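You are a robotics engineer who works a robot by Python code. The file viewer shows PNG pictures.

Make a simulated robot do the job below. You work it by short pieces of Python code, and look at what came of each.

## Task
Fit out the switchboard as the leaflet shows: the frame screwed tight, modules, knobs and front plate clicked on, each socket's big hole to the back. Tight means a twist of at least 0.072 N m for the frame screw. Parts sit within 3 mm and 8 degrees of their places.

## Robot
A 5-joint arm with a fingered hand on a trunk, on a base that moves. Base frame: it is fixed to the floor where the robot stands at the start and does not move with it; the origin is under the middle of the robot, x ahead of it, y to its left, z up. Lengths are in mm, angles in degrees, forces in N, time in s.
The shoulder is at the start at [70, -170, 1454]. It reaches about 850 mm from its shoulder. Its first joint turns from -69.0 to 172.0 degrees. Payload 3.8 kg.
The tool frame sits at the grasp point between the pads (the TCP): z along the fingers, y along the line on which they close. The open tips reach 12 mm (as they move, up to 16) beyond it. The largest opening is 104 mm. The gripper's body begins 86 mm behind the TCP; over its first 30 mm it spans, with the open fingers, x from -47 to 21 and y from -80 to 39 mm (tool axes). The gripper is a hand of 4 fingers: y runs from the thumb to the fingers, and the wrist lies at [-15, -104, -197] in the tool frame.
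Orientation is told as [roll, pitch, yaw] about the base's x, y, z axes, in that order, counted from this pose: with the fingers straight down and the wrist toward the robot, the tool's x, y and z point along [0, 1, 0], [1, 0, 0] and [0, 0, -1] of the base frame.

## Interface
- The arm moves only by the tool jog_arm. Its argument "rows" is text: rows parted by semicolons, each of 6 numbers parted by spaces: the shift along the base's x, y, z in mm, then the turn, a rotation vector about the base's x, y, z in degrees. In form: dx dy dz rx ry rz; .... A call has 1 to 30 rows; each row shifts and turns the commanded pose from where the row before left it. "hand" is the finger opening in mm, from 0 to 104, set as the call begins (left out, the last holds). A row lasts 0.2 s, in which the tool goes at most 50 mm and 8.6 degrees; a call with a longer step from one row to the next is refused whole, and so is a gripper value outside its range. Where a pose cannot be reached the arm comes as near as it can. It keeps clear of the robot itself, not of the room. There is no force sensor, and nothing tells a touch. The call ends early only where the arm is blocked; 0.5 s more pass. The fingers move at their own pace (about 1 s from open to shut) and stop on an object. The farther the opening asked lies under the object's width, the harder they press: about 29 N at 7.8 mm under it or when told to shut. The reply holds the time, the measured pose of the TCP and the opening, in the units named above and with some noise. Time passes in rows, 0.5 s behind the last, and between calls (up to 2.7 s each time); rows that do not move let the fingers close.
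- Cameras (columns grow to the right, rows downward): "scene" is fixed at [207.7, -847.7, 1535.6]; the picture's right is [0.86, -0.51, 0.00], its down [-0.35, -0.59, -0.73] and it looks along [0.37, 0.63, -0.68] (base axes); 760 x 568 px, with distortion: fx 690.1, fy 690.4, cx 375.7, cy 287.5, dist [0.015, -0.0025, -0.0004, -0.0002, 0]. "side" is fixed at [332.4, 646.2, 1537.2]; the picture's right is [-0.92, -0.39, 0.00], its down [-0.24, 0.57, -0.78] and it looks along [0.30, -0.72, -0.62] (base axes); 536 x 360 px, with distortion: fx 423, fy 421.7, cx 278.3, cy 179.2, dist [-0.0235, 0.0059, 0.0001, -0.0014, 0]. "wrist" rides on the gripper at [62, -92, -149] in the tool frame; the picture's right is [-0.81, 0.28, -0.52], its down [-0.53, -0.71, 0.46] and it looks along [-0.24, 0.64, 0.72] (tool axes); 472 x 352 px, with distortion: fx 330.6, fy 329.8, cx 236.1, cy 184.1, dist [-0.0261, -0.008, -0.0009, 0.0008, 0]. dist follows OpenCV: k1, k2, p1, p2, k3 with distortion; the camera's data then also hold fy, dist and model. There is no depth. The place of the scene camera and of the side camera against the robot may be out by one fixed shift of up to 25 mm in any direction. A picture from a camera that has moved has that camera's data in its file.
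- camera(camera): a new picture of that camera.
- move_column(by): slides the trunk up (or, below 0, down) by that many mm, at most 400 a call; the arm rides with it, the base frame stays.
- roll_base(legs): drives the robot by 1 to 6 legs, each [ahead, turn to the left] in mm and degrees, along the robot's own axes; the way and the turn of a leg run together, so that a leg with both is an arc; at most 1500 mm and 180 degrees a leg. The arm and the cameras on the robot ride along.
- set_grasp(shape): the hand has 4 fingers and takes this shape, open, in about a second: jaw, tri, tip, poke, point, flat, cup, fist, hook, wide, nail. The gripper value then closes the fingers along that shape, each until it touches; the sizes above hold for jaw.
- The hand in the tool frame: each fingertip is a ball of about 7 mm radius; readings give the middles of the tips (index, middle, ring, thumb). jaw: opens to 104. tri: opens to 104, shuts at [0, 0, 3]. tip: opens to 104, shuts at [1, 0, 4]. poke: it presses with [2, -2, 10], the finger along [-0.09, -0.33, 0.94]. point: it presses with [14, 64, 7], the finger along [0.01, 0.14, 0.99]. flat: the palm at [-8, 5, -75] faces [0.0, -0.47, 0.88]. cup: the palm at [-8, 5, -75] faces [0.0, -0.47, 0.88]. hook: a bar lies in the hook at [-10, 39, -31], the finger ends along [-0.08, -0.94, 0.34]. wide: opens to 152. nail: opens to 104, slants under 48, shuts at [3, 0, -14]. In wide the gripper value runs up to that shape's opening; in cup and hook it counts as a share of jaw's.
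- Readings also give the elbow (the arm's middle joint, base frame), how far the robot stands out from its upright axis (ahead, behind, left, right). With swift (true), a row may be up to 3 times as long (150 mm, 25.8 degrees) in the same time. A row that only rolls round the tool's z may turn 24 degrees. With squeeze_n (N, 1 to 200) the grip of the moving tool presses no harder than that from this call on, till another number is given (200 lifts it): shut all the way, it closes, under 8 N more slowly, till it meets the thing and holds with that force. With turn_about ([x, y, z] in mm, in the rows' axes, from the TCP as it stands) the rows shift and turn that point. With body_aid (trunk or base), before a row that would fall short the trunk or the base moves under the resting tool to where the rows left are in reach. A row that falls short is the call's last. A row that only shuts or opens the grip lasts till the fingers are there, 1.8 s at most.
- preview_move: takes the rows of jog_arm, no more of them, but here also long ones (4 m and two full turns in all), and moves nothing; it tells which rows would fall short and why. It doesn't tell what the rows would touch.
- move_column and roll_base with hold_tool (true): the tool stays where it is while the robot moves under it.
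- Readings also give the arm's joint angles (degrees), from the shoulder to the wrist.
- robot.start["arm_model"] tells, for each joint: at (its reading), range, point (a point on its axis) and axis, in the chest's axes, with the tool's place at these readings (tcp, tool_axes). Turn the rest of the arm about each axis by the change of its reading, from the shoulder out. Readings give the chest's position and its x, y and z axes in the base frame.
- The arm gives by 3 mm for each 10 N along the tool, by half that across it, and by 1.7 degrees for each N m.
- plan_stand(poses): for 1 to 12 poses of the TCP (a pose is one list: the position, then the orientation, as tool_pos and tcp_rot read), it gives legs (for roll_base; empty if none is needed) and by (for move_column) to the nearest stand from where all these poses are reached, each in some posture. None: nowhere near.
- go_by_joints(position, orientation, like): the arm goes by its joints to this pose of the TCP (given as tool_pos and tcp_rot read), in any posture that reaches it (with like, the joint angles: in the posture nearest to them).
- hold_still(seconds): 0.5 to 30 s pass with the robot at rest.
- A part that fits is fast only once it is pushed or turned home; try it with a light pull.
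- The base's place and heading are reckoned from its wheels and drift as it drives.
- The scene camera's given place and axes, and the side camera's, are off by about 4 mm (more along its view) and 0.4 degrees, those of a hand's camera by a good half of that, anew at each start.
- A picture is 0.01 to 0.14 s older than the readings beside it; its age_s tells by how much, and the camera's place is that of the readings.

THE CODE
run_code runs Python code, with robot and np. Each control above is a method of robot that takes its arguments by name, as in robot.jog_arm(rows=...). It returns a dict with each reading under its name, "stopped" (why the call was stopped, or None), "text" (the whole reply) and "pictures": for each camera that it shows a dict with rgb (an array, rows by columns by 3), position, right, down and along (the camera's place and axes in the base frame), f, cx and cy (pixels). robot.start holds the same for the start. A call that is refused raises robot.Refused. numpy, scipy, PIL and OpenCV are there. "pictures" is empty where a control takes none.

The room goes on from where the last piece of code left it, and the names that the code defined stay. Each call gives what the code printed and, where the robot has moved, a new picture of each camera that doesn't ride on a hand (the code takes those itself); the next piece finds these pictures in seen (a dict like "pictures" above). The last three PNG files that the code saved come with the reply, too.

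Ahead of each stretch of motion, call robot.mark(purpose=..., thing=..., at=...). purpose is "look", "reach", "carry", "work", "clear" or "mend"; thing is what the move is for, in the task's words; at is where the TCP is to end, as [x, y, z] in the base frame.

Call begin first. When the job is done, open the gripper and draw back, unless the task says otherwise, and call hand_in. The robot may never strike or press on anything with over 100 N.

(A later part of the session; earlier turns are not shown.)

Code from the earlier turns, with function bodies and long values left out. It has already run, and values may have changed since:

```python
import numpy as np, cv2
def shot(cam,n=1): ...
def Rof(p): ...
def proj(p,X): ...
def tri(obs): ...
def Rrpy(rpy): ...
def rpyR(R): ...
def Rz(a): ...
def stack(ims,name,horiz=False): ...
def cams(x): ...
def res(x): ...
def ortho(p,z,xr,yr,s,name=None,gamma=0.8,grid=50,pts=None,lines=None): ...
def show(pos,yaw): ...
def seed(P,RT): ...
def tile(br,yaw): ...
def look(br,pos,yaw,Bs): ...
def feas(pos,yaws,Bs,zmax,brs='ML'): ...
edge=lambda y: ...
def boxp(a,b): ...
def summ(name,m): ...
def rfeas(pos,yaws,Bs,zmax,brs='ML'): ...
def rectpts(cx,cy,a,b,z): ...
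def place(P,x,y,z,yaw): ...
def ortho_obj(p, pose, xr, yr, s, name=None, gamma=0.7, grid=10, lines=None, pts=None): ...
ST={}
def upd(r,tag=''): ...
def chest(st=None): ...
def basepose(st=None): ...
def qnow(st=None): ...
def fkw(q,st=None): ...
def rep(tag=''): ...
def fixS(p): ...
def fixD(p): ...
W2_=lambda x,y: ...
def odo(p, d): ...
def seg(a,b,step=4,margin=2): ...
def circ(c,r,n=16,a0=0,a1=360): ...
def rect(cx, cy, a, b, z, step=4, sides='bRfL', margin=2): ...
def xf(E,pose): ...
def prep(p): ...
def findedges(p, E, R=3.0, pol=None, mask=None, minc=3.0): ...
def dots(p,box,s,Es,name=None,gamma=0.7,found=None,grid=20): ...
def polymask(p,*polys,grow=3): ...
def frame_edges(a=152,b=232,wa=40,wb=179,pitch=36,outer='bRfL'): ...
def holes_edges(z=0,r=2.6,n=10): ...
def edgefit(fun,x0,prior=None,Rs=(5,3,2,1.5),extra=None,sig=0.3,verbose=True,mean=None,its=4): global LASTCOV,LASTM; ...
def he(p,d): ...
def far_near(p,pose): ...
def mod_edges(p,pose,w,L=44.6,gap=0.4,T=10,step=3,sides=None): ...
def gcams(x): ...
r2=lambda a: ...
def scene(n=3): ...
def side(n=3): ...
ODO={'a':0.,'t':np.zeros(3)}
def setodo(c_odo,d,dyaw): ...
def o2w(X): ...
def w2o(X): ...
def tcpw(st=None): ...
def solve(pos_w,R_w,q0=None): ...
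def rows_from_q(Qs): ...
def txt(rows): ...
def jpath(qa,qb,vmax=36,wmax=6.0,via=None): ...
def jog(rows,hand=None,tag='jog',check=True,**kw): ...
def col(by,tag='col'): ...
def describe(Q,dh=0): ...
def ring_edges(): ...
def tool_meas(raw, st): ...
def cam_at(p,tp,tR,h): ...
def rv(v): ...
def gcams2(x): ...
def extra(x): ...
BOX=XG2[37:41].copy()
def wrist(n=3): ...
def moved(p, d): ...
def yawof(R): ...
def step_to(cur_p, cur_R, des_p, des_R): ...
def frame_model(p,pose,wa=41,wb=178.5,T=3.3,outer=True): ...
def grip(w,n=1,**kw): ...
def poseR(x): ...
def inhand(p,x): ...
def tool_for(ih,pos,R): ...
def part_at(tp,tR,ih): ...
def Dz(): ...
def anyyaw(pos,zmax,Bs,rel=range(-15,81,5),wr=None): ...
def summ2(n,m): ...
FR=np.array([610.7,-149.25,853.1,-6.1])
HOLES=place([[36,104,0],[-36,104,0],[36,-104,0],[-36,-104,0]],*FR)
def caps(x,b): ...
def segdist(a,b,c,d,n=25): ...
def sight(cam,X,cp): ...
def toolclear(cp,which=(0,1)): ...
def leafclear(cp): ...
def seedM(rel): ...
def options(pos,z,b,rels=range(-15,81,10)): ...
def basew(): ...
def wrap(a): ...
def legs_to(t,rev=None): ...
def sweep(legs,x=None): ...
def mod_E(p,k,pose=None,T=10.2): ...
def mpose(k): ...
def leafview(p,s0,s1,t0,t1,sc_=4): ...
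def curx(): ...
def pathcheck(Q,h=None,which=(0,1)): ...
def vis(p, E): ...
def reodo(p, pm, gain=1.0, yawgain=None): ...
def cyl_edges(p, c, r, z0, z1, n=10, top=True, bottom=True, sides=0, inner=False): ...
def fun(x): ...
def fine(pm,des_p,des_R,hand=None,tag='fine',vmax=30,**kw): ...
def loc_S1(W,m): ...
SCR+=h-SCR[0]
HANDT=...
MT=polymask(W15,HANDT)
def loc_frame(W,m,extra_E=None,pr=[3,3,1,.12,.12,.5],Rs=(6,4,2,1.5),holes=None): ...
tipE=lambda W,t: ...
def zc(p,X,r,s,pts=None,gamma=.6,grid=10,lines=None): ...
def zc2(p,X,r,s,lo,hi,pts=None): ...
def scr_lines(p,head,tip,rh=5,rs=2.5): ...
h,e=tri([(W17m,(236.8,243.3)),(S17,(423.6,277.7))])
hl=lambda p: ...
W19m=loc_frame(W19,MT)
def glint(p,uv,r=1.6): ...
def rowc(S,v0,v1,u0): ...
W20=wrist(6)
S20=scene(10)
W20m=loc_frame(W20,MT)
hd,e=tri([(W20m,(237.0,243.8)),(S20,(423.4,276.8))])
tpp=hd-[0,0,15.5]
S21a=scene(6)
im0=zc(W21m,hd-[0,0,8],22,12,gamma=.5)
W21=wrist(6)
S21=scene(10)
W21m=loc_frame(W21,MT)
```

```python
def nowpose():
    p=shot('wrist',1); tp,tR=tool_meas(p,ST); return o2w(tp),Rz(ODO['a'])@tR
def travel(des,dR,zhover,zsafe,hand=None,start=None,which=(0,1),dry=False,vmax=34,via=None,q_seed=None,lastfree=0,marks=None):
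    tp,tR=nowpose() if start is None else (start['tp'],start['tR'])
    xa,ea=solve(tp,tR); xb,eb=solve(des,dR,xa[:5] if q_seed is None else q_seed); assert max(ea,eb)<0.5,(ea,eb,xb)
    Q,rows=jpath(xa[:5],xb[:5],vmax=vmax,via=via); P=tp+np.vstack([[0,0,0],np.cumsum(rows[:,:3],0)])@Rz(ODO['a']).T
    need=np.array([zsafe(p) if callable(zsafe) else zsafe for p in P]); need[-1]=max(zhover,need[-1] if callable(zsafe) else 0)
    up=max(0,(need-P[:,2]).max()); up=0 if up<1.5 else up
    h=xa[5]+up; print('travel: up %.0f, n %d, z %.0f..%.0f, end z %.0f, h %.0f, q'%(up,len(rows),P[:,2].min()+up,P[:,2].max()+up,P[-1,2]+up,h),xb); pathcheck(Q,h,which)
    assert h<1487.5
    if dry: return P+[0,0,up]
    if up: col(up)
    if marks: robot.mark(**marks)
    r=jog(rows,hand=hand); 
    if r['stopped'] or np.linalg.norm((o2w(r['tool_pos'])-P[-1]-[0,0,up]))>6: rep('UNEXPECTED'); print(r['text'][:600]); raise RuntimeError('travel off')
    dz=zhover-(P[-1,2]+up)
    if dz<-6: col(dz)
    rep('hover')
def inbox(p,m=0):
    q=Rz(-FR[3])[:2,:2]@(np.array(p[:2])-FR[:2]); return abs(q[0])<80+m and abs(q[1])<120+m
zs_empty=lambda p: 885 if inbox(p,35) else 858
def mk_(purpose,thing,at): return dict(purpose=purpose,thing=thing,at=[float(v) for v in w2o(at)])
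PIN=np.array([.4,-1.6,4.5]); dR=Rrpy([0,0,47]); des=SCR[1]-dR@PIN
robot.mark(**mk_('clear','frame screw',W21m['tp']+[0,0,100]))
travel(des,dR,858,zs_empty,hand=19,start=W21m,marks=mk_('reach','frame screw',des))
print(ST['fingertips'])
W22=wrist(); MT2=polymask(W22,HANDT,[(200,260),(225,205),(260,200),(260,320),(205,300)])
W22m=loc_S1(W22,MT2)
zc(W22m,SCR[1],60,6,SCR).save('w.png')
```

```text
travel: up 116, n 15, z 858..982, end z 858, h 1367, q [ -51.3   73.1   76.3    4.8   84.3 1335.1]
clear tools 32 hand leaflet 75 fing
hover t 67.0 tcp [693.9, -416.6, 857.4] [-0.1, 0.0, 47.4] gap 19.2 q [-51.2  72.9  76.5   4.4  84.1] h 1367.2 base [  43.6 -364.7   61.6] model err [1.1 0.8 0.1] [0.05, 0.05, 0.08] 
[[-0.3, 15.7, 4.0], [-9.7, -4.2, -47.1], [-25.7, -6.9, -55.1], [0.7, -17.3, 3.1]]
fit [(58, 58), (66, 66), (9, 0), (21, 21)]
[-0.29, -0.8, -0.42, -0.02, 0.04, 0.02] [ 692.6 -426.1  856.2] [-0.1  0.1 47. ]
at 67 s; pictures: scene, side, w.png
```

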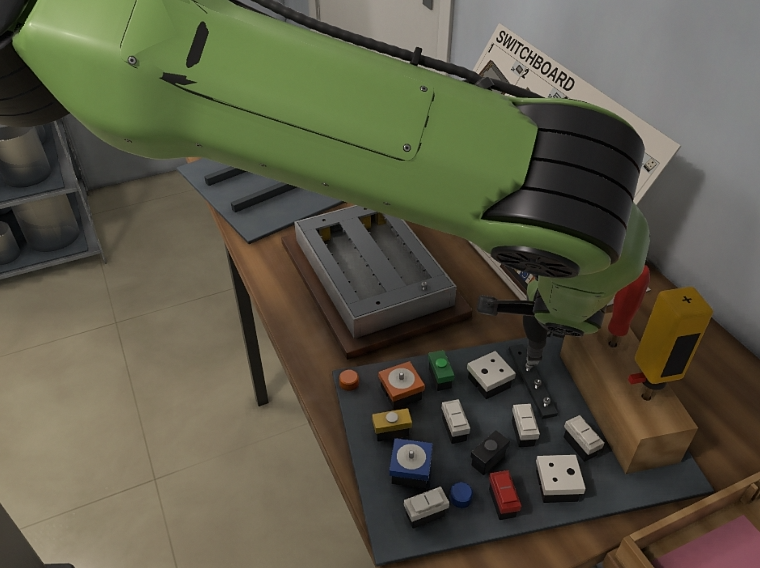

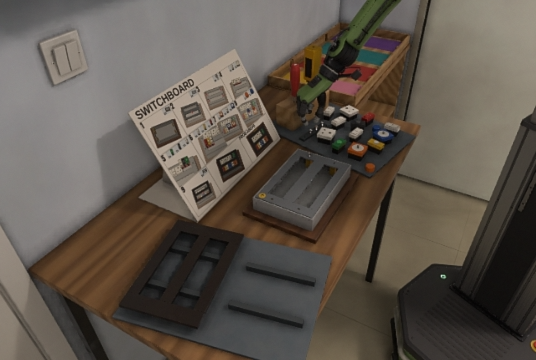

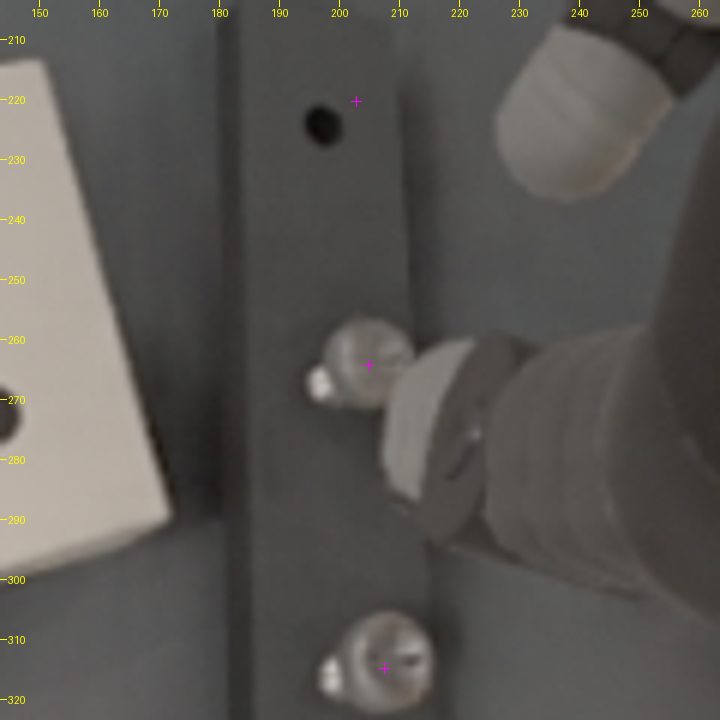

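```python
def pinch_screw(i,Wm,loc):
    des=SCR[i]-dR47@PIN
    if np.linalg.norm((des-Wm['tp'])[:2])>1.2: dh=fine(Wm,des,dR47)
    else: dh=des[2]-Wm['tp'][2]
    col(dh); rep('down')
    W=wrist(); Wm=loc(W); print('screw in tool',Wm['tR'].T@(SCR[i]-Wm['tp']))
    im=zc(Wm,SCR[i],30,8,SCR)
    grip(0,squeeze_n=4)
    W=wrist(); return im,zc(W,SCR[i],30,8)
dR47=Rrpy([0,0,47])
a,b=pinch_screw(1,W22m,lambda W:loc_S1(W,MT2))
stack([a,b],'a.png',True)
```

```text
down t 68.0 tcp [693.5, -417.4, 828.0] [-0.2, 0.0, 47.4] gap 19.4 q [-51.1  72.8  76.5   4.4  83.8] h 1338.5 base [  42.5 -363.9   61.6] model err [ 1.6 -1.  -0.7] [-0.01, 0.12, -0.08] 
fit [(8, 8), (66, 66), (0, 0), (21, 21)]
[-0.51, -0.44, -0.33, 0.05, -0.0, -0.05] [ 691.7 -426.3  827.3] [-0.2  0.  46.9]
screw in tool [ 0.1 -0.3  5.4]
grip 0 gap 3.8 tips [[1.4, 9.6, 4.8], [-9.3, -3.8, -50.9], [-25.2, -6.8, -58.3], [0.1, -10.2, 3.4]] t 69.1
at 69 s; pictures: scene, side, a.png
```

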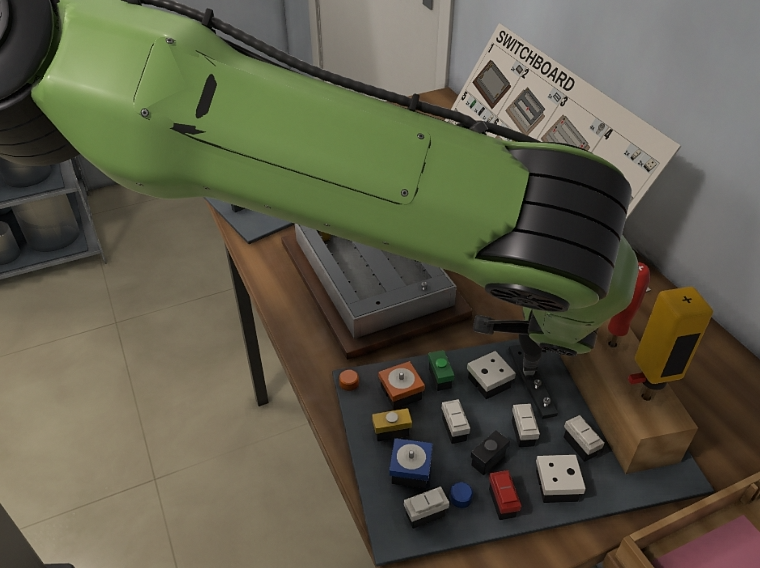

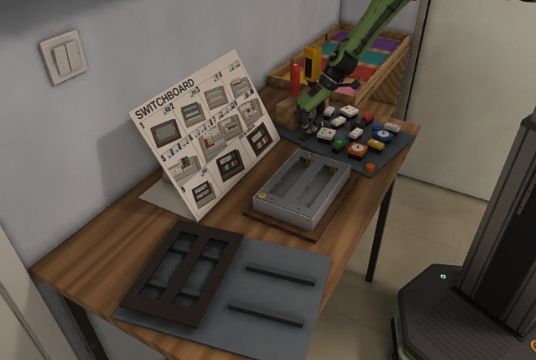

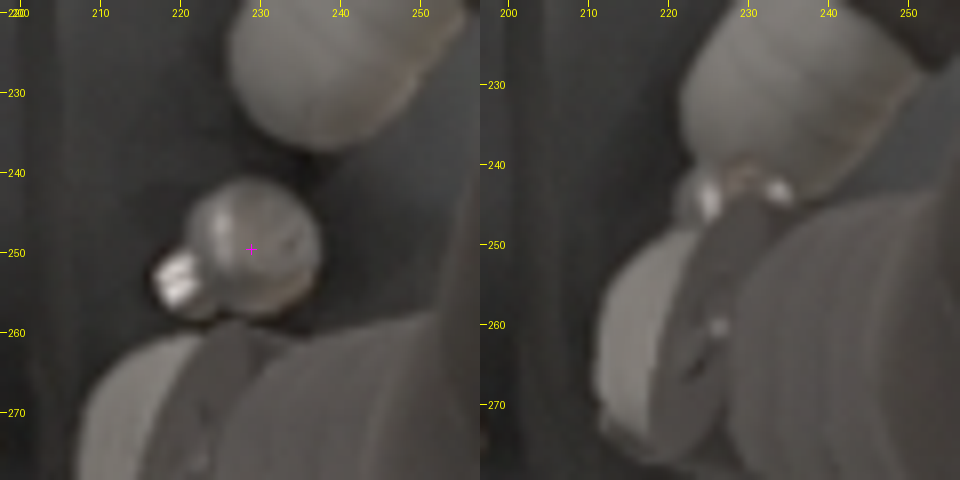

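```python
def screw_over(j,yaw,TIP):
    dR=Rrpy([0,0,yaw]); des=HOLES[j]+[0,0,4]-dR@TIP
    robot.mark(**mk_('carry','frame screw',des-[0,0,7]))
    travel(des,dR,des[2],lambda p: 890 if inbox(p,25) else 872)
    W=wrist(5); S=scene(8); Wm=loc_frame(W,MT); return Wm,S
def show_screw(Wm,S,j,head,tip,name):
    hd,tp=tipE(Wm,[head,tip]); hl=lambda p:[proj(p,circ(HOLES[j],3,24)[:,:3])]
    stack([zc(Wm,tp,25,13,None,gamma=.55,grid=5),zc(Wm,tp,25,13,None,lines=hl(Wm)+scr_lines(Wm,hd,tp,4.7,2),gamma=.55),zc(S,tp+[0,0,4],12,27,lines=hl(S)+scr_lines(S,hd,tp,4.7,2),grid=5)],name,True)
    print('tip vs hole',tp-HOLES[j])
Wm,S=screw_over(3,116,np.array([.5,0,20.5])); print(ST['fingertips'])
show_screw(Wm,S,3,[.5,.5,5],[.5,0,20.5],'a.png')
```

```text
travel: up 45, n 15, z 872..961, end z 961, h 1381, q [ -58.1  104.5   96.8   23.7   58.2 1297.3]
clear tools 33 hand leaflet 82 fing
hover t 75.2 tcp [563.4, -240.5, 878.7] [0.4, 0.0, 116.7] gap 0.5 q [-58.2 105.   96.9  23.9  58.6] h 1297.9 base [  42.1 -365.    61.6] model err [ 1.8  0.6 -0.4] [0.08, 0.11, 0.06] 
fit [(27, 24), (66, 65), (0, 0)]
[0.66, -0.61, 0.99, -0.04, 0.02, 0.02] tcp [ 564.7 -249.2  879.3] [  0.3   0.2 116.3]
[[1.6, 10.7, 5.1], [-7.5, -3.7, -54.7], [-26.2, -5.8, -62.1], [-0.8, -8.8, 3.6]]
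tip vs hole [ 0.3 -0.7  5.7]
at 75 s; pictures: scene, side, a.png
```

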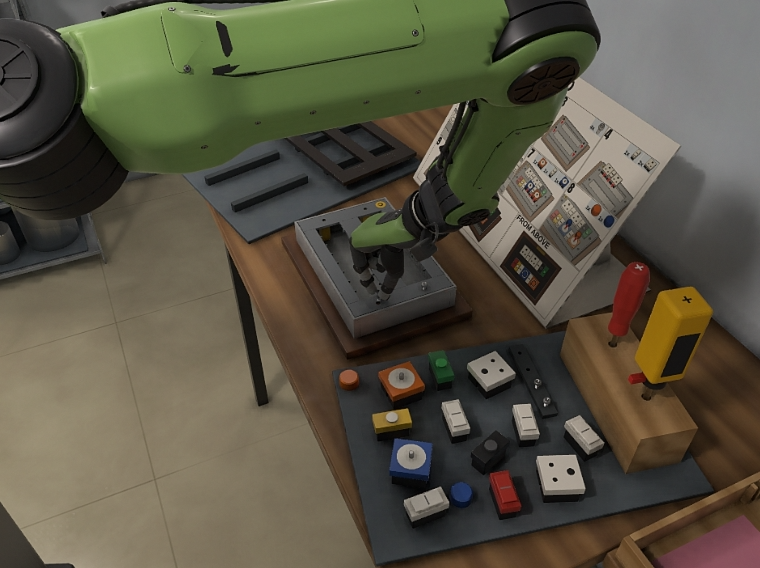

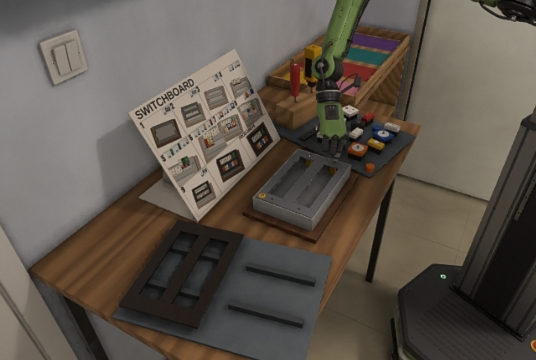

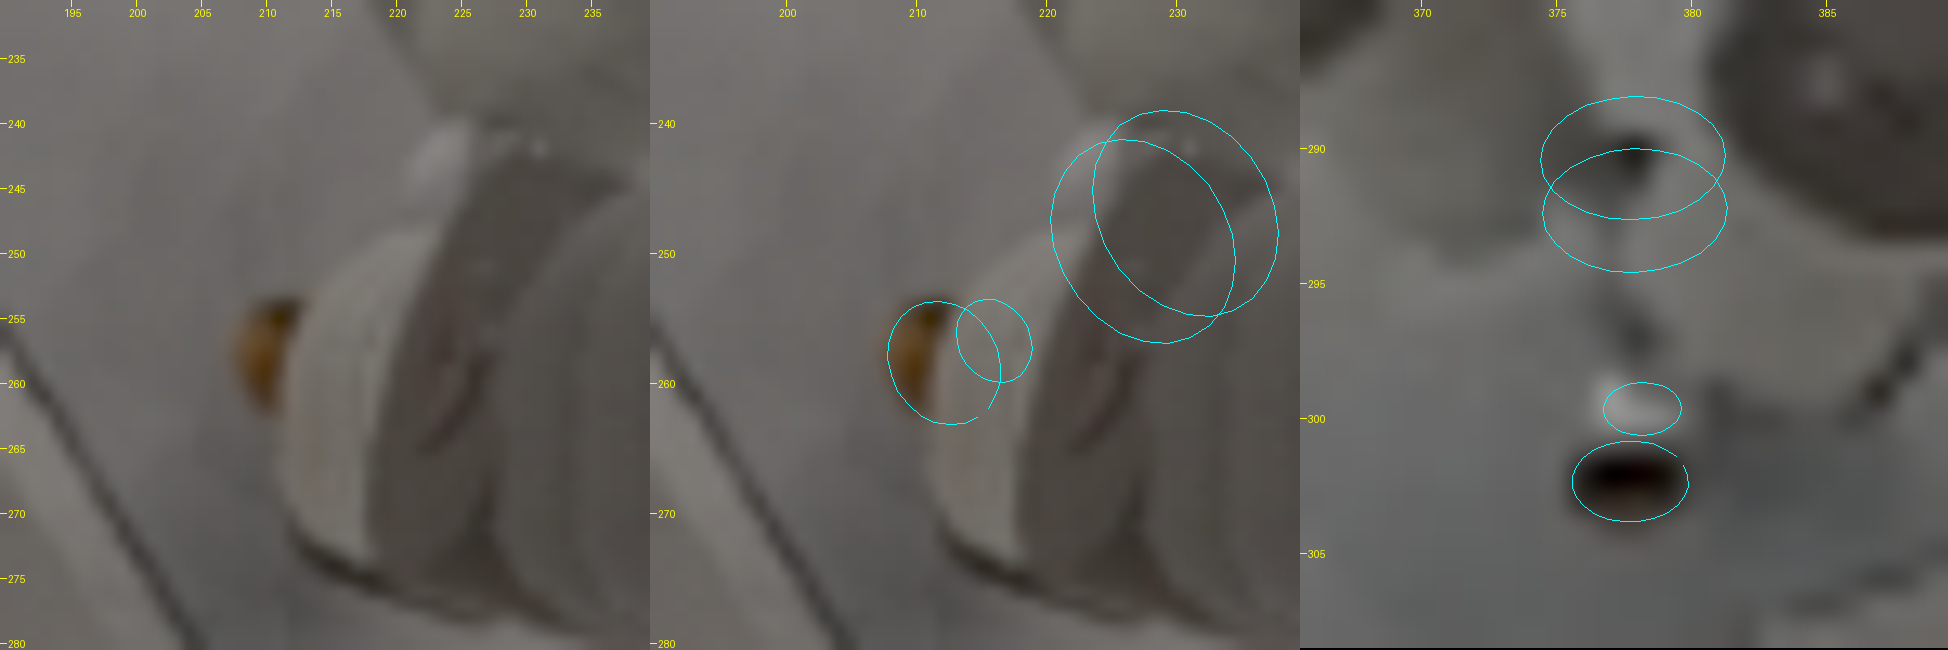

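```python
def screw_in(Wm,j,TIP,depth=2.3,bias=(0,.2),minmove=0.6):
    des=HOLES[j]+[bias[0],bias[1],-depth]-Wm['tR']@TIP
    if np.linalg.norm((des-Wm['tp'])[:2])>minmove: dh=fine(Wm,des,Wm['tR'])
    else: dh=des[2]-Wm['tp'][2]
    col(dh); rep('down'); W=wrist(4); S=scene(8); return loc_frame(W,MT),S
TIP=np.array([.5,0,20.5])
Wm,S=screw_in(Wm,3,TIP,bias=(-.1,.4)); print(ST['fingertips'])
show_screw(Wm,S,3,[.5,1,5],TIP,'a.png')
```

```text
rows [[-0.4, 1.12, 0.65, -0.0, -0.0, -0.0]] dh -8.6
down t 76.3 tcp [564.2, -240.2, 870.0] [0.2, 0.2, 116.6] gap 0.5 q [-58.1 105.1  97.   23.7  58.7] h 1290.2 base [  44.2 -364.5   61.6] model err [ 0.5 -0.7 -1.6] [-0.03, -0.07, 0.0] 
fit [(25, 23), (58, 56), (0, 0)]
[-0.01, -0.63, 1.17, 0.02, 0.01, -0.01] tcp [ 564.7 -248.7  870.9] [  0.2   0.3 116.1]
[[1.6, 10.7, 5.1], [-7.5, -3.7, -54.7], [-26.2, -5.8, -62.1], [-0.8, -8.8, 3.6]]
tip vs hole [ 0.4 -0.2 -2.7]
at 76 s; pictures: scene, side, a.png
```

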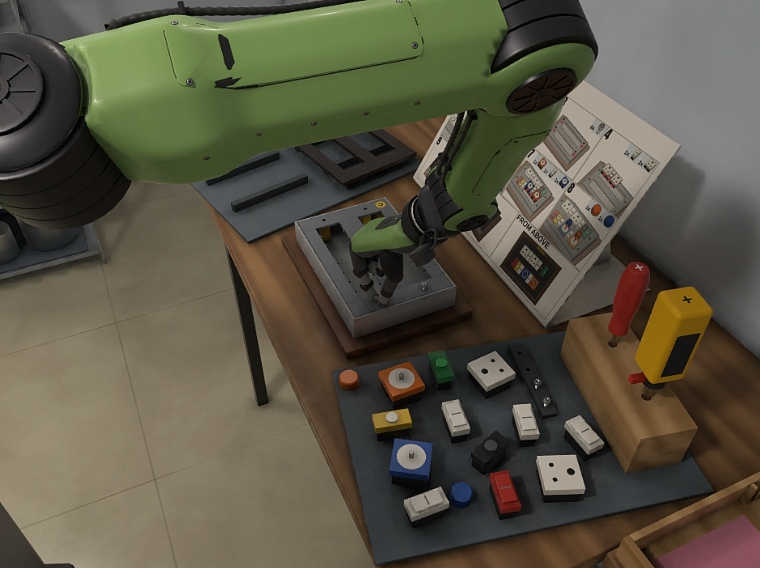

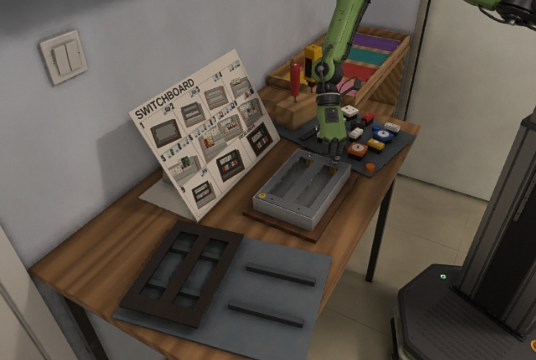

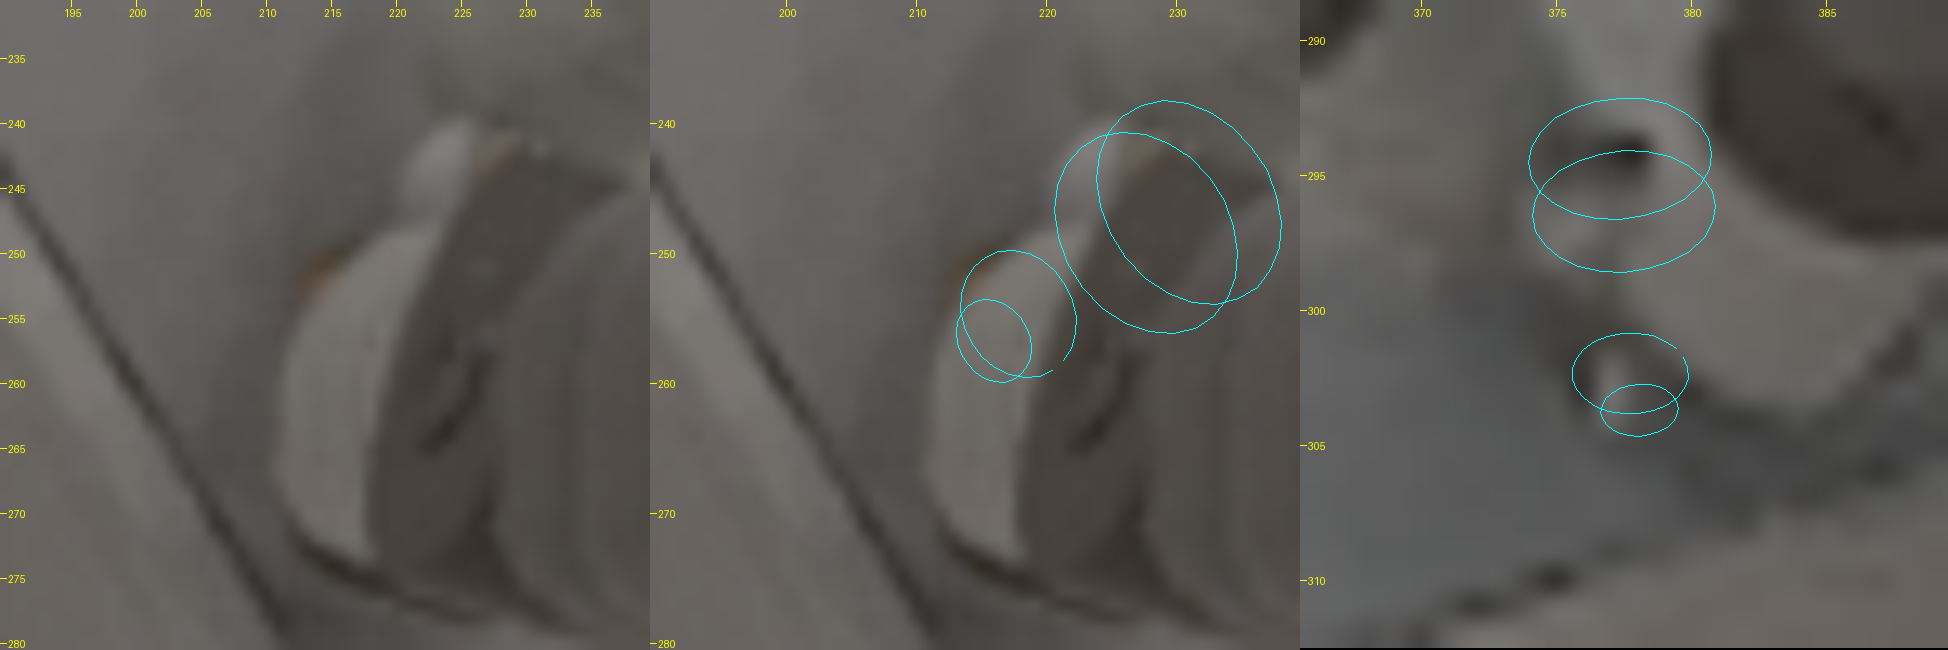

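```python
robot.mark(**mk_('clear','frame screw',Wm['tp']+[0,0,100]))
grip(19); W=wrist(4); S=scene(8); Wm=loc_frame(W,MT2)
def show_standing(Wm,S,j,zh,name):
    hd=HOLES[j]+[0,0,zh]; 
    stack([zc(Wm,hd,25,11,None,gamma=.55,grid=5,lines=scr_lines(Wm,hd,HOLES[j],4.7,3)),zc(S,hd,12,23,lines=scr_lines(S,hd,HOLES[j],4.7,3),grid=5),zc(S,HOLES[2]+[0,0,zh],12,23,lines=scr_lines(S,HOLES[2]+[0,0,zh],HOLES[2],4.7,3),grid=5)],name,True)
show_standing(Wm,S,3,6.5,'a.png')
```

```text
grip 19 gap 19.5 tips [[-0.1, 16.4, 3.5], [-8.4, -2.6, -48.7], [-24.6, -7.3, -54.9], [0.0, -18.1, 3.1]] t 77.8
fit [(20, 20), (53, 52), (0, 0)]
[-0.04, -0.56, 1.21, 0.02, -0.01, 0.02] tcp [ 564.3 -248.9  870.9] [  0.2   0.3 116.2]
at 78 s; pictures: scene, side, a.png
```

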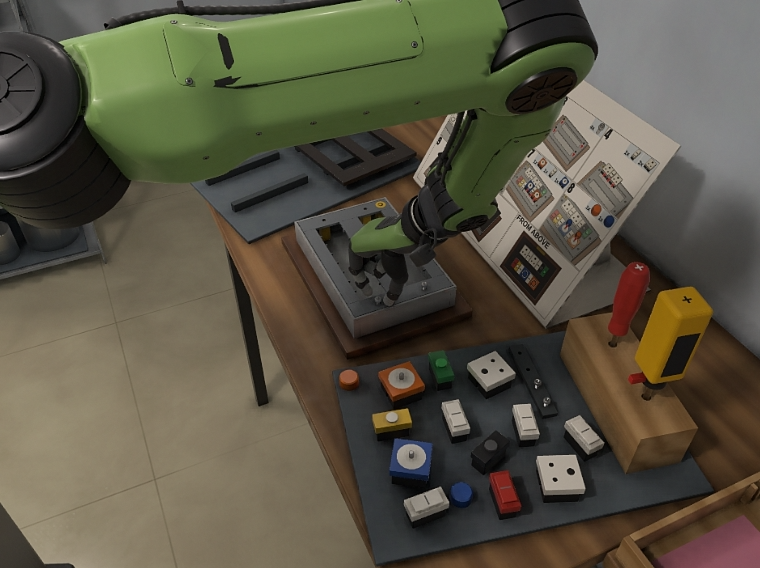

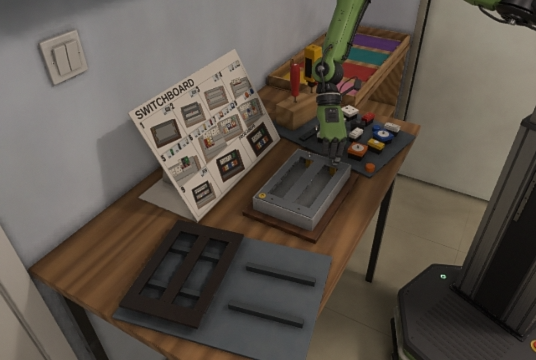

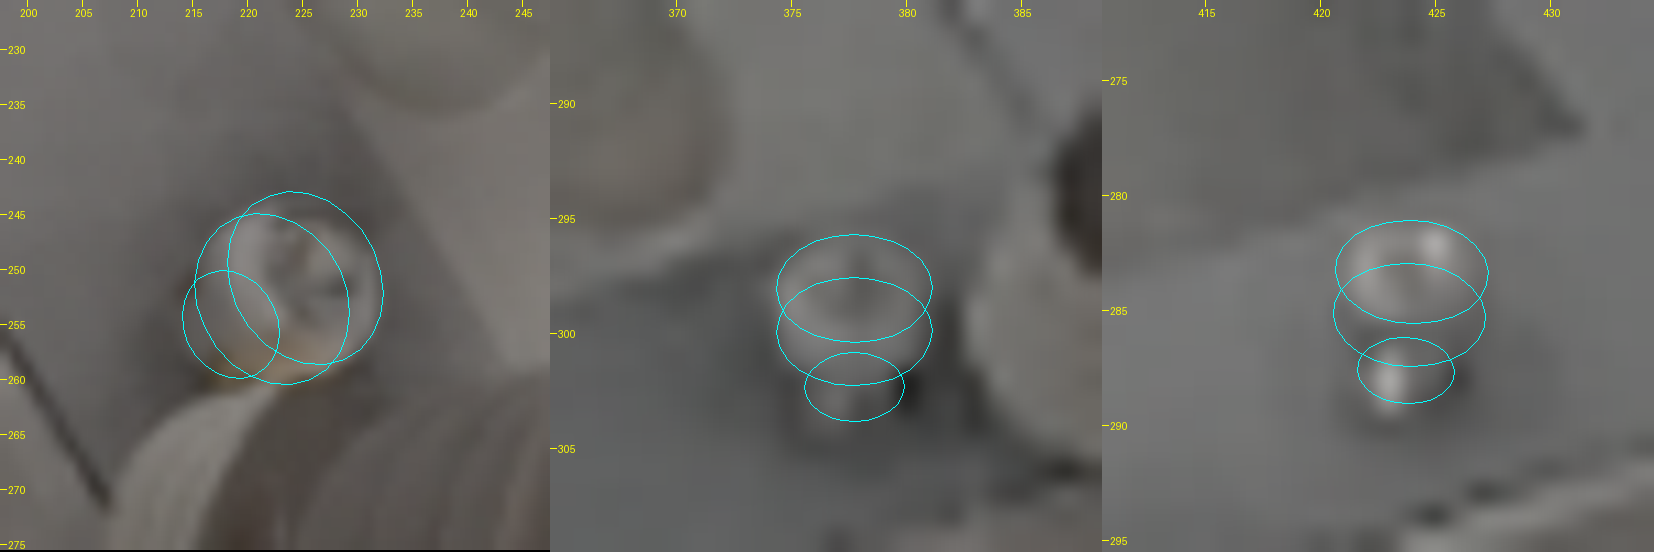

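```python
PIN=np.array([.4,-.6,4.6])
def loc_mods(W,m,ks,pr=[3,3,.6,.1,.1,.3],Rs=(5,3,2,1.5)):
    Es=[vis(W,xf(mod_E(W,k),mpose(k))) for k in ks]
    d=edgefit(lambda d:[(moved(W,d),E,0,m) for E in Es if len(E)],np.zeros(6),pr,Rs=Rs); Wm=moved(W,d); Wm['E']=Es; print(r2(d),'tcp',Wm['tp'],rpyR(Wm['tR'])); return Wm
des=SCR[2]-dR47@PIN
travel(des,dR47,858,zs_empty,start=Wm,marks=mk_('reach','frame screw',des))
W=wrist(); Wm=loc_mods(W,MT2,['S1','green','W1'])
stack([dots(Wm,(0,0,300,352),2,Wm['E']),zc(Wm,SCR[2],40,7,SCR)],'w.png',True)
```

```text
travel: up 94, n 15, z 858..965, end z 858, h 1385, q [ -50.5   68.5   72.5    8.4   79.7 1353.8]
clear tools 20 hand leaflet 92 fing
hover t 82.9 tcp [684.6, -446.1, 856.9] [0.3, 0.0, 47.6] gap 19.4 q [-50.5  68.7  72.5   8.6  79.9] h 1382.0 base [  43.4 -365.3   61.6] model err [ 1.1 -0.5  1.3] [0.02, 0.11, 0.06] 
fit [(102, 102), (46, 44), (0, 0)]
[-0.39, -0.26, -0.98, 0.01, 0.03, -0.01] tcp [ 683.  -454.5  855.2] [ 0.2  0.1 47.2]
at 83 s; pictures: scene, side, w.png
```

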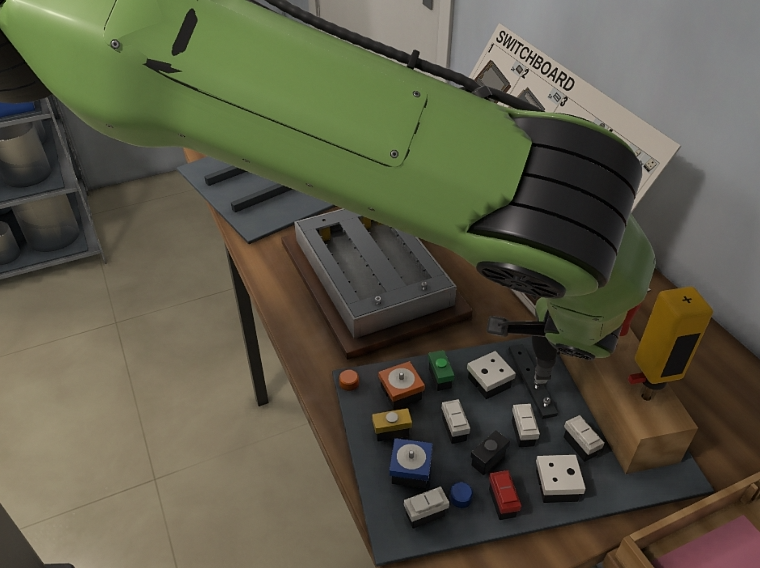

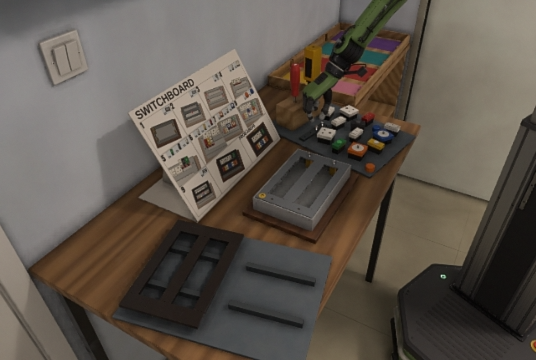

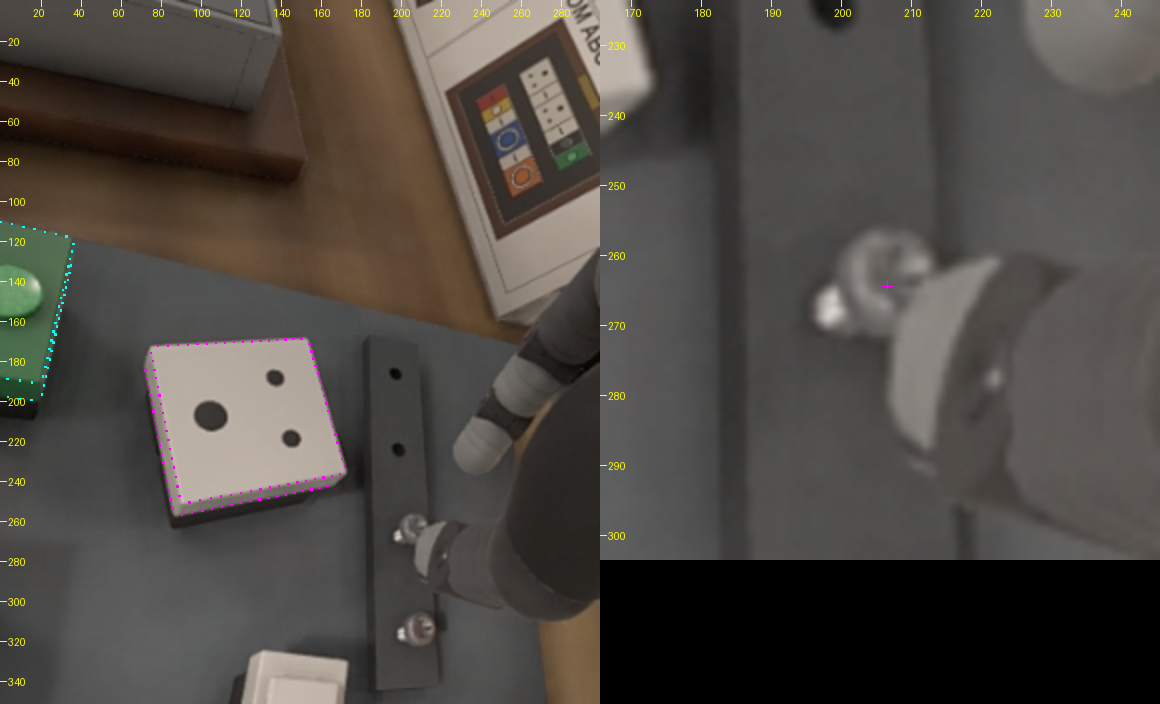

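```python
for j,yws in ((0,(58,64,70,76)),(1,(70,76,82,88))):
    for yw in yws: print(j,yw,*solve(HOLES[j]+[0,0,20],Rrpy([0,0,yw]),seedM(yw-61)+[0,40,0,0,30]))
a,b=pinch_screw(2,Wm,lambda W:loc_mods(W,MT2,['S1','green','W1']))
W=wrist(); Wg=loc_mods(W,MT2,['S1','green','W1']); TIP=Wg['tR'].T@(SCR[2]-[0,0,15.5]-Wg['tp']); print('tip in tool',TIP)
stack([a,b],'a.png',True)
```

```text
0 58 [ -55.3  140.2   93.7   -6.7  142.8 1175.4] 0.003452013744588733
0 64 [ -51.1  138.2   93.2   -0.7  136.  1149.7] 5.8993520090725734e-06
0 70 [ -47.7  136.7   92.     5.7  130.  1126.1] 0.00026695471659879996
0 76 [ -44.7  135.9   90.1   12.6  124.7 1102.4] 0.002441583879213547
1 70 [ -46.6  141.5  106.3   -7.7  134.7 1140.6] 0.00020758986450974607
1 76 [ -43.3  139.8  105.    -1.2  128.7 1119.6] 0.0030934943700148825
1 82 [ -40.4  138.7  103.3    5.7  123.4 1098.9] 0.015587327267797768
1 88 [ -37.7  138.2  101.    13.   118.8 1076. ] 5.147461723500422e-05
down t 83.9 tcp [684.1, -445.9, 829.0] [0.0, -0.2, 47.6] gap 19.4 q [-50.3  68.5  72.5   8.5  79.5] h 1355.8 base [  43.  -364.4   61.6] model err [ 0.7 -1.5 -0.2] [-0.03, -0.02, -0.04] 
fit [(102, 100), (46, 44), (0, 0)]
[0.13, 0.22, -0.48, -0.03, 0.02, -0.02] tcp [ 682.8 -454.2  827.6] [ 0.  -0.1 47.2]
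screw in tool [-0.2 -1.1  5.7]
grip 0 gap 5.7 tips [[0.5, 8.8, 3.9], [-8.7, -3.4, -49.1], [-25.3, -6.9, -57.9], [0.1, -10.4, 3.1]] t 85.0
fit [(102, 100), (46, 42), (0, 0)]
[-0.0, 0.28, -0.44, -0.03, 0.03, -0.05] tcp [ 682.9 -454.3  827.3] [ 0.  -0.  47.1]
tip in tool [-0.1 -1.2 20.9]
at 85 s; pictures: scene, side, a.png
```

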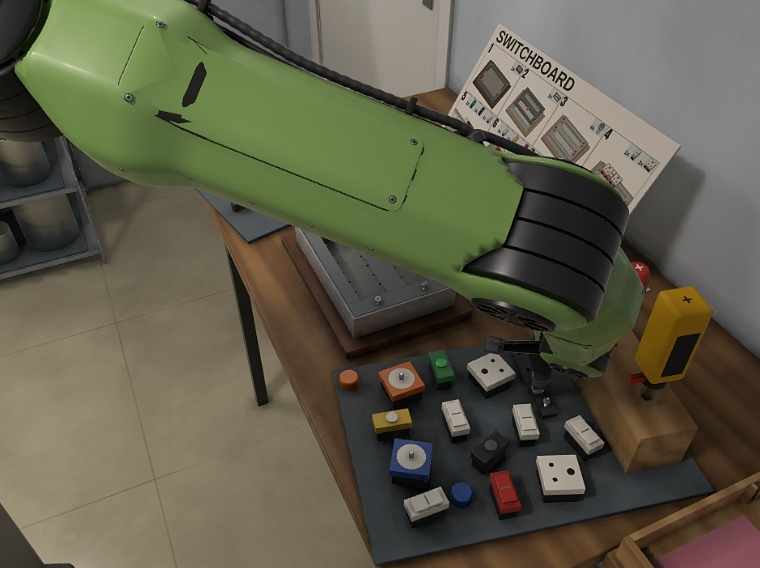

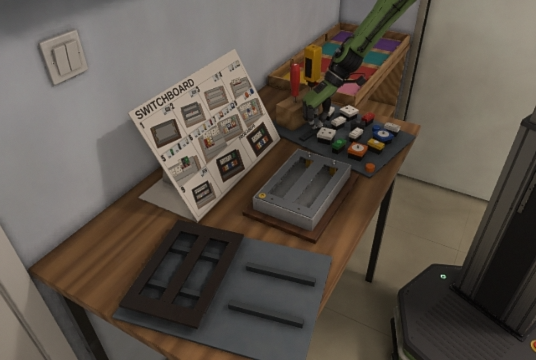

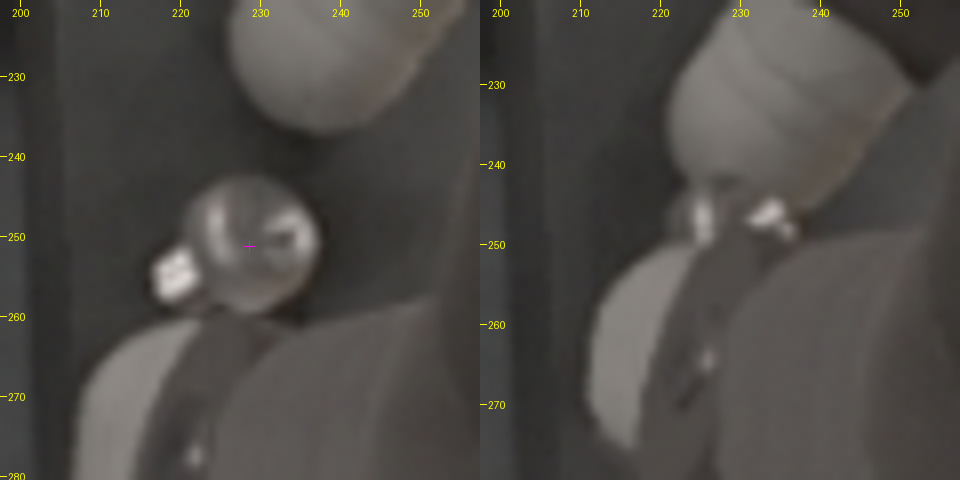

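```python
TIP=np.array([0.1,-1.0,20.8])
Wm,S=screw_over(0,72,TIP); print(ST['fingertips'])
show_screw(Wm,S,0,[0.1,-.8,5.3],TIP,'a.png')
Dn=side(8); hd,tp=tipE(Wm,[[0.1,-.8,5.3],TIP])
stack([dots(Wm,(0,0,472,352),1.8,Wm['E']),zc(Dn,tp+[0,0,5],10,30,lines=[proj(Dn,circ(HOLES[0],3,24)[:,:3])]+scr_lines(Dn,hd,tp,4.7,2),grid=5)],'b.png',True)
```

```text
travel: up 44, n 20, z 872..1154, end z 1154, h 1399, q [ -46.6  136.4   91.4    8.1  128.1 1122.8]
clear tools 20 hand leaflet 78 fing
hover t 94.2 tcp [654.1, -39.9, 879.6] [-0.4, 0.1, 72.1] gap 3.5 q [-46.9 136.8  91.7   7.1 128.6] h 1126.4 base [  42.4 -364.8   61.6] model err [ 0.  -0.5 -0.3] [-0.19, -0.01, 0.05] 
fit [(66, 42), (48, 48), (0, 0)]
[1.08, 0.28, -0.55, -0.05, 0.01, 0.03] tcp [657.2 -47.9 879.1] [-0.3  0.2 71.7]
[[0.5, 8.9, 4.0], [-9.1, -3.1, -55.2], [-24.6, -5.2, -62.3], [-0.5, -11.0, 3.1]]
tip vs hole [-0.6  0.7  5.2]
at 94 s; pictures: scene, side, a.png, b.png
```

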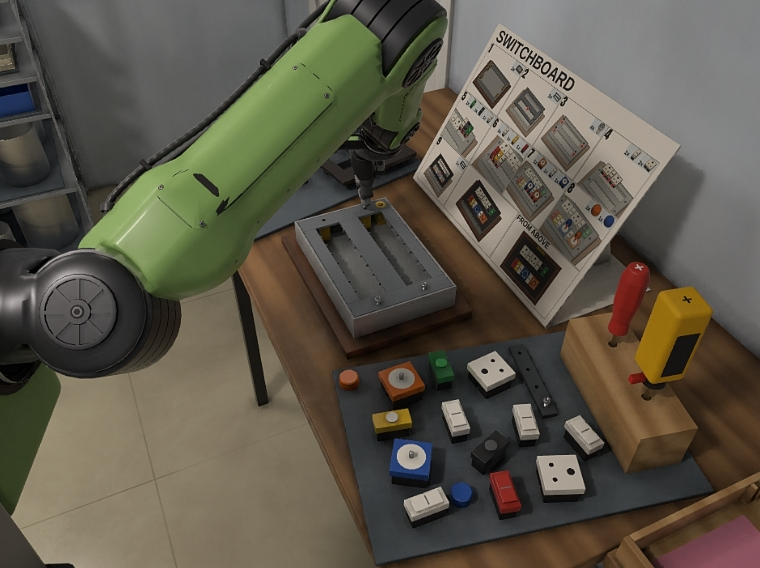

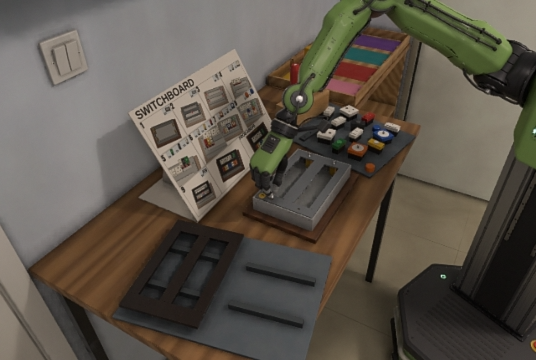

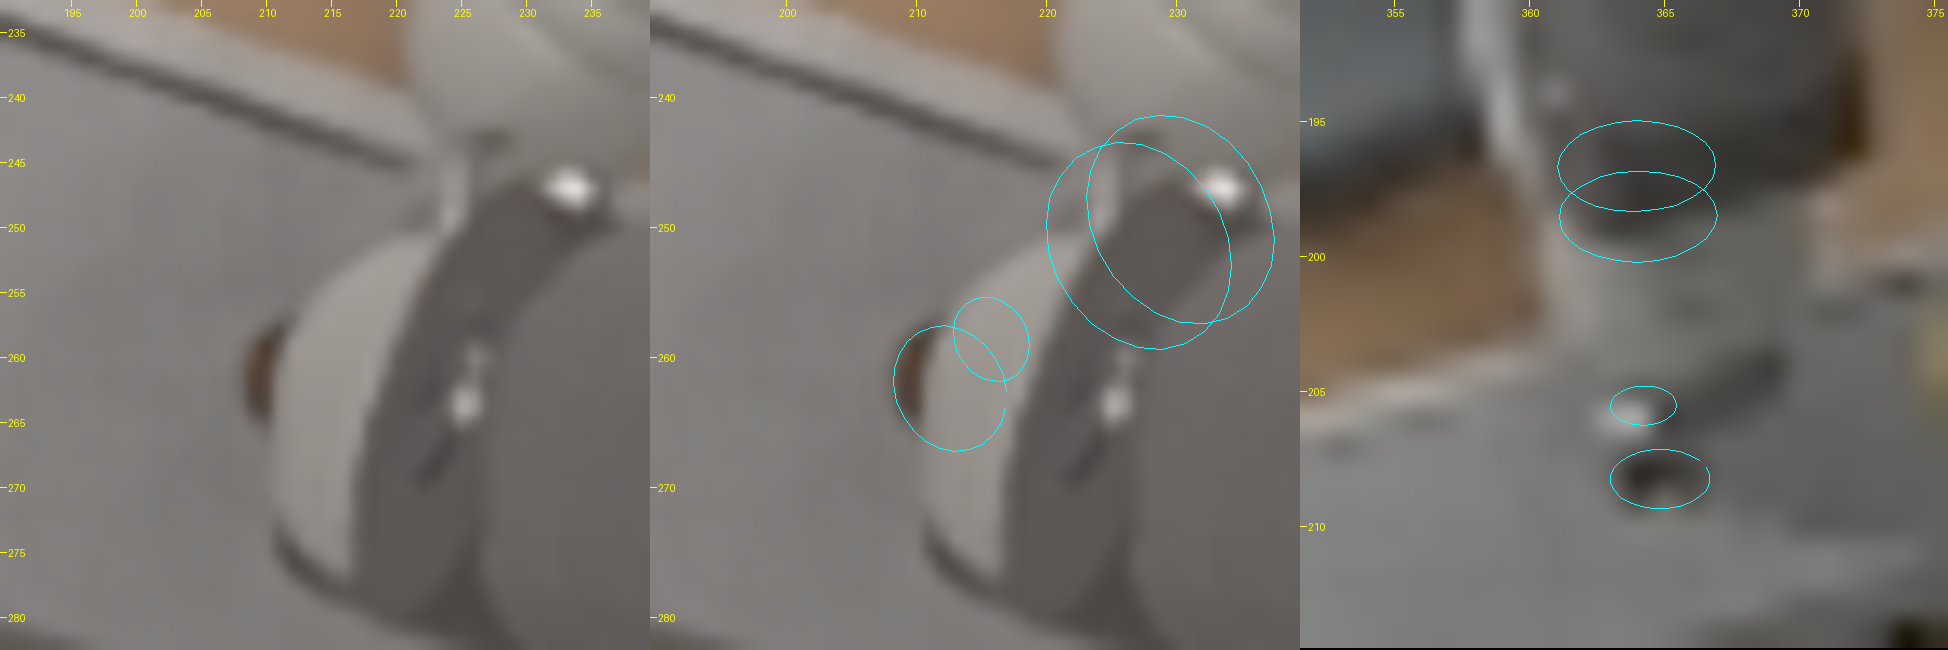

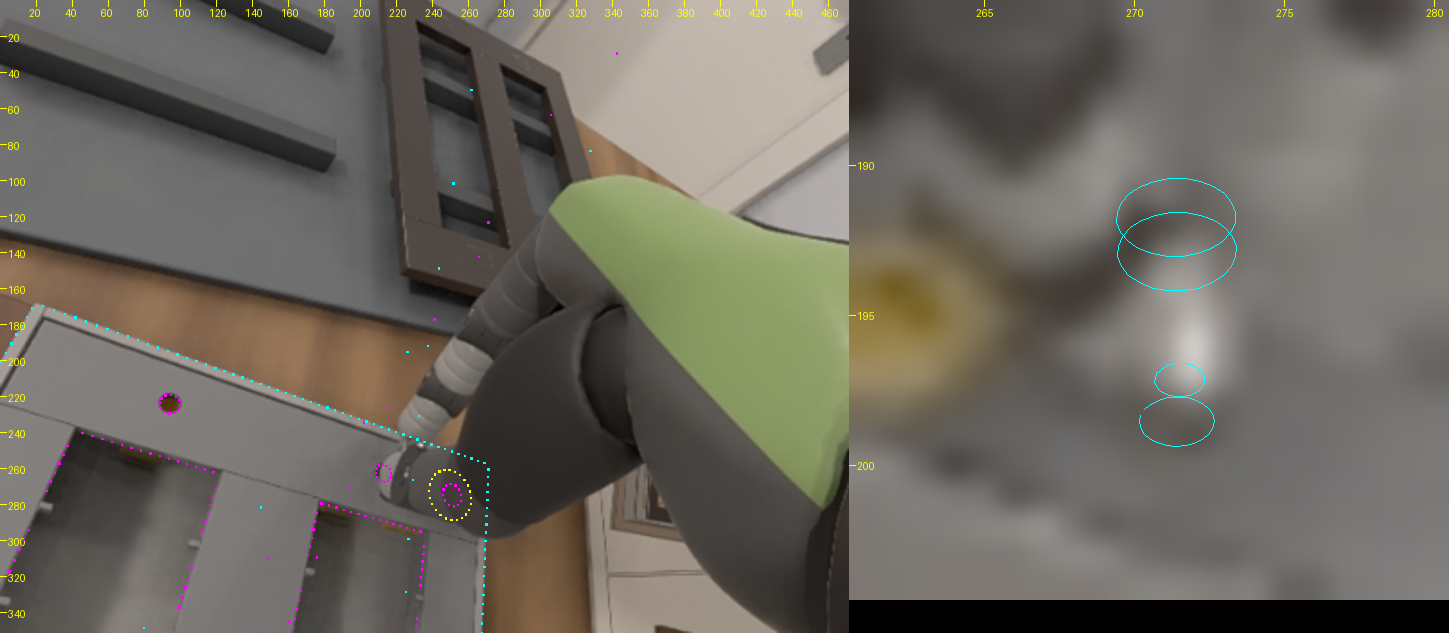

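```python
def vis(p,E):
    c=(E[:,:3]-p['position'])@Rof(p).T; return E[(c[:,2]>40)&(np.hypot(c[:,0],c[:,1])<1.05*c[:,2])]
def vism(p,E):
    c=(E[:,:3]-p['position'])@Rof(p).T; return (c[:,2]>40)&(np.hypot(c[:,0],c[:,1])<1.05*c[:,2])
def loc_frame(W,m,pr=[3,3,.6,.1,.1,.4],Rs=(6,4,2,1.5),keep=None,more=None):
    E,pl=frame_model(W,FR,outer=False); k=(E[:,2]==0)|(np.abs(E[:,4])>.5)
    if keep is not None: k&=keep(E)
    E=xf(E,FR); k&=vism(W,E); E=E[k]; pl=pl[k]*(E[:,2]>FR[2]-1)
    Eb=vis(W,xf(rect(0,0,160,240,0,3),BOX)); Er=vis(W,xf(circ((63.3,104,0),9,24),FR))
    L=[(E,pl),(Eb,1),(Er,1)]+(more or []); L=[l for l in L if len(l[0])]
    d=edgefit(lambda d:[(moved(W,d),e,q,m) for e,q in L],np.zeros(6),pr,Rs=Rs); Wm=moved(W,d); Wm['E']=[l[0] for l in L]; print(r2(d),'tcp',Wm['tp'],rpyR(Wm['tR'])); return Wm
Wm,S=screw_in(Wm,0,TIP,bias=(.1,0)); print(ST['fingertips'])
show_screw(Wm,S,0,[0.1,-.8,5.3],TIP,'a.png')
```

```text
rows [[0.75, -0.73, -0.43, -0.0, -0.0, -0.0]] dh -7.1
down t 95.5 tcp [656.6, -40.6, 870.6] [-0.2, -0.1, 72.2] gap 2.5 q [-46.7 136.4  91.5   7.6 128.2] h 1117.1 base [  43.9 -364.8   61.6] model err [-0.   0.1 -0.9] [-0.06, -0.04, -0.02] 
fit [(46, 28), (48, 48), (0, 0)]
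[0.03, -0.66, 0.9, 0.0, 0.05, 0.01] tcp [658.5 -49.4 870.9] [-0.1 -0.1 71.8]
[[1.4, 6.3, 3.6], [-9.1, -3.1, -55.2], [-24.6, -5.2, -62.3], [0.0, -8.9, 2.6]]
tip vs hole [ 0.6 -0.6 -3. ]
at 95 s; pictures: scene, side, a.png
```

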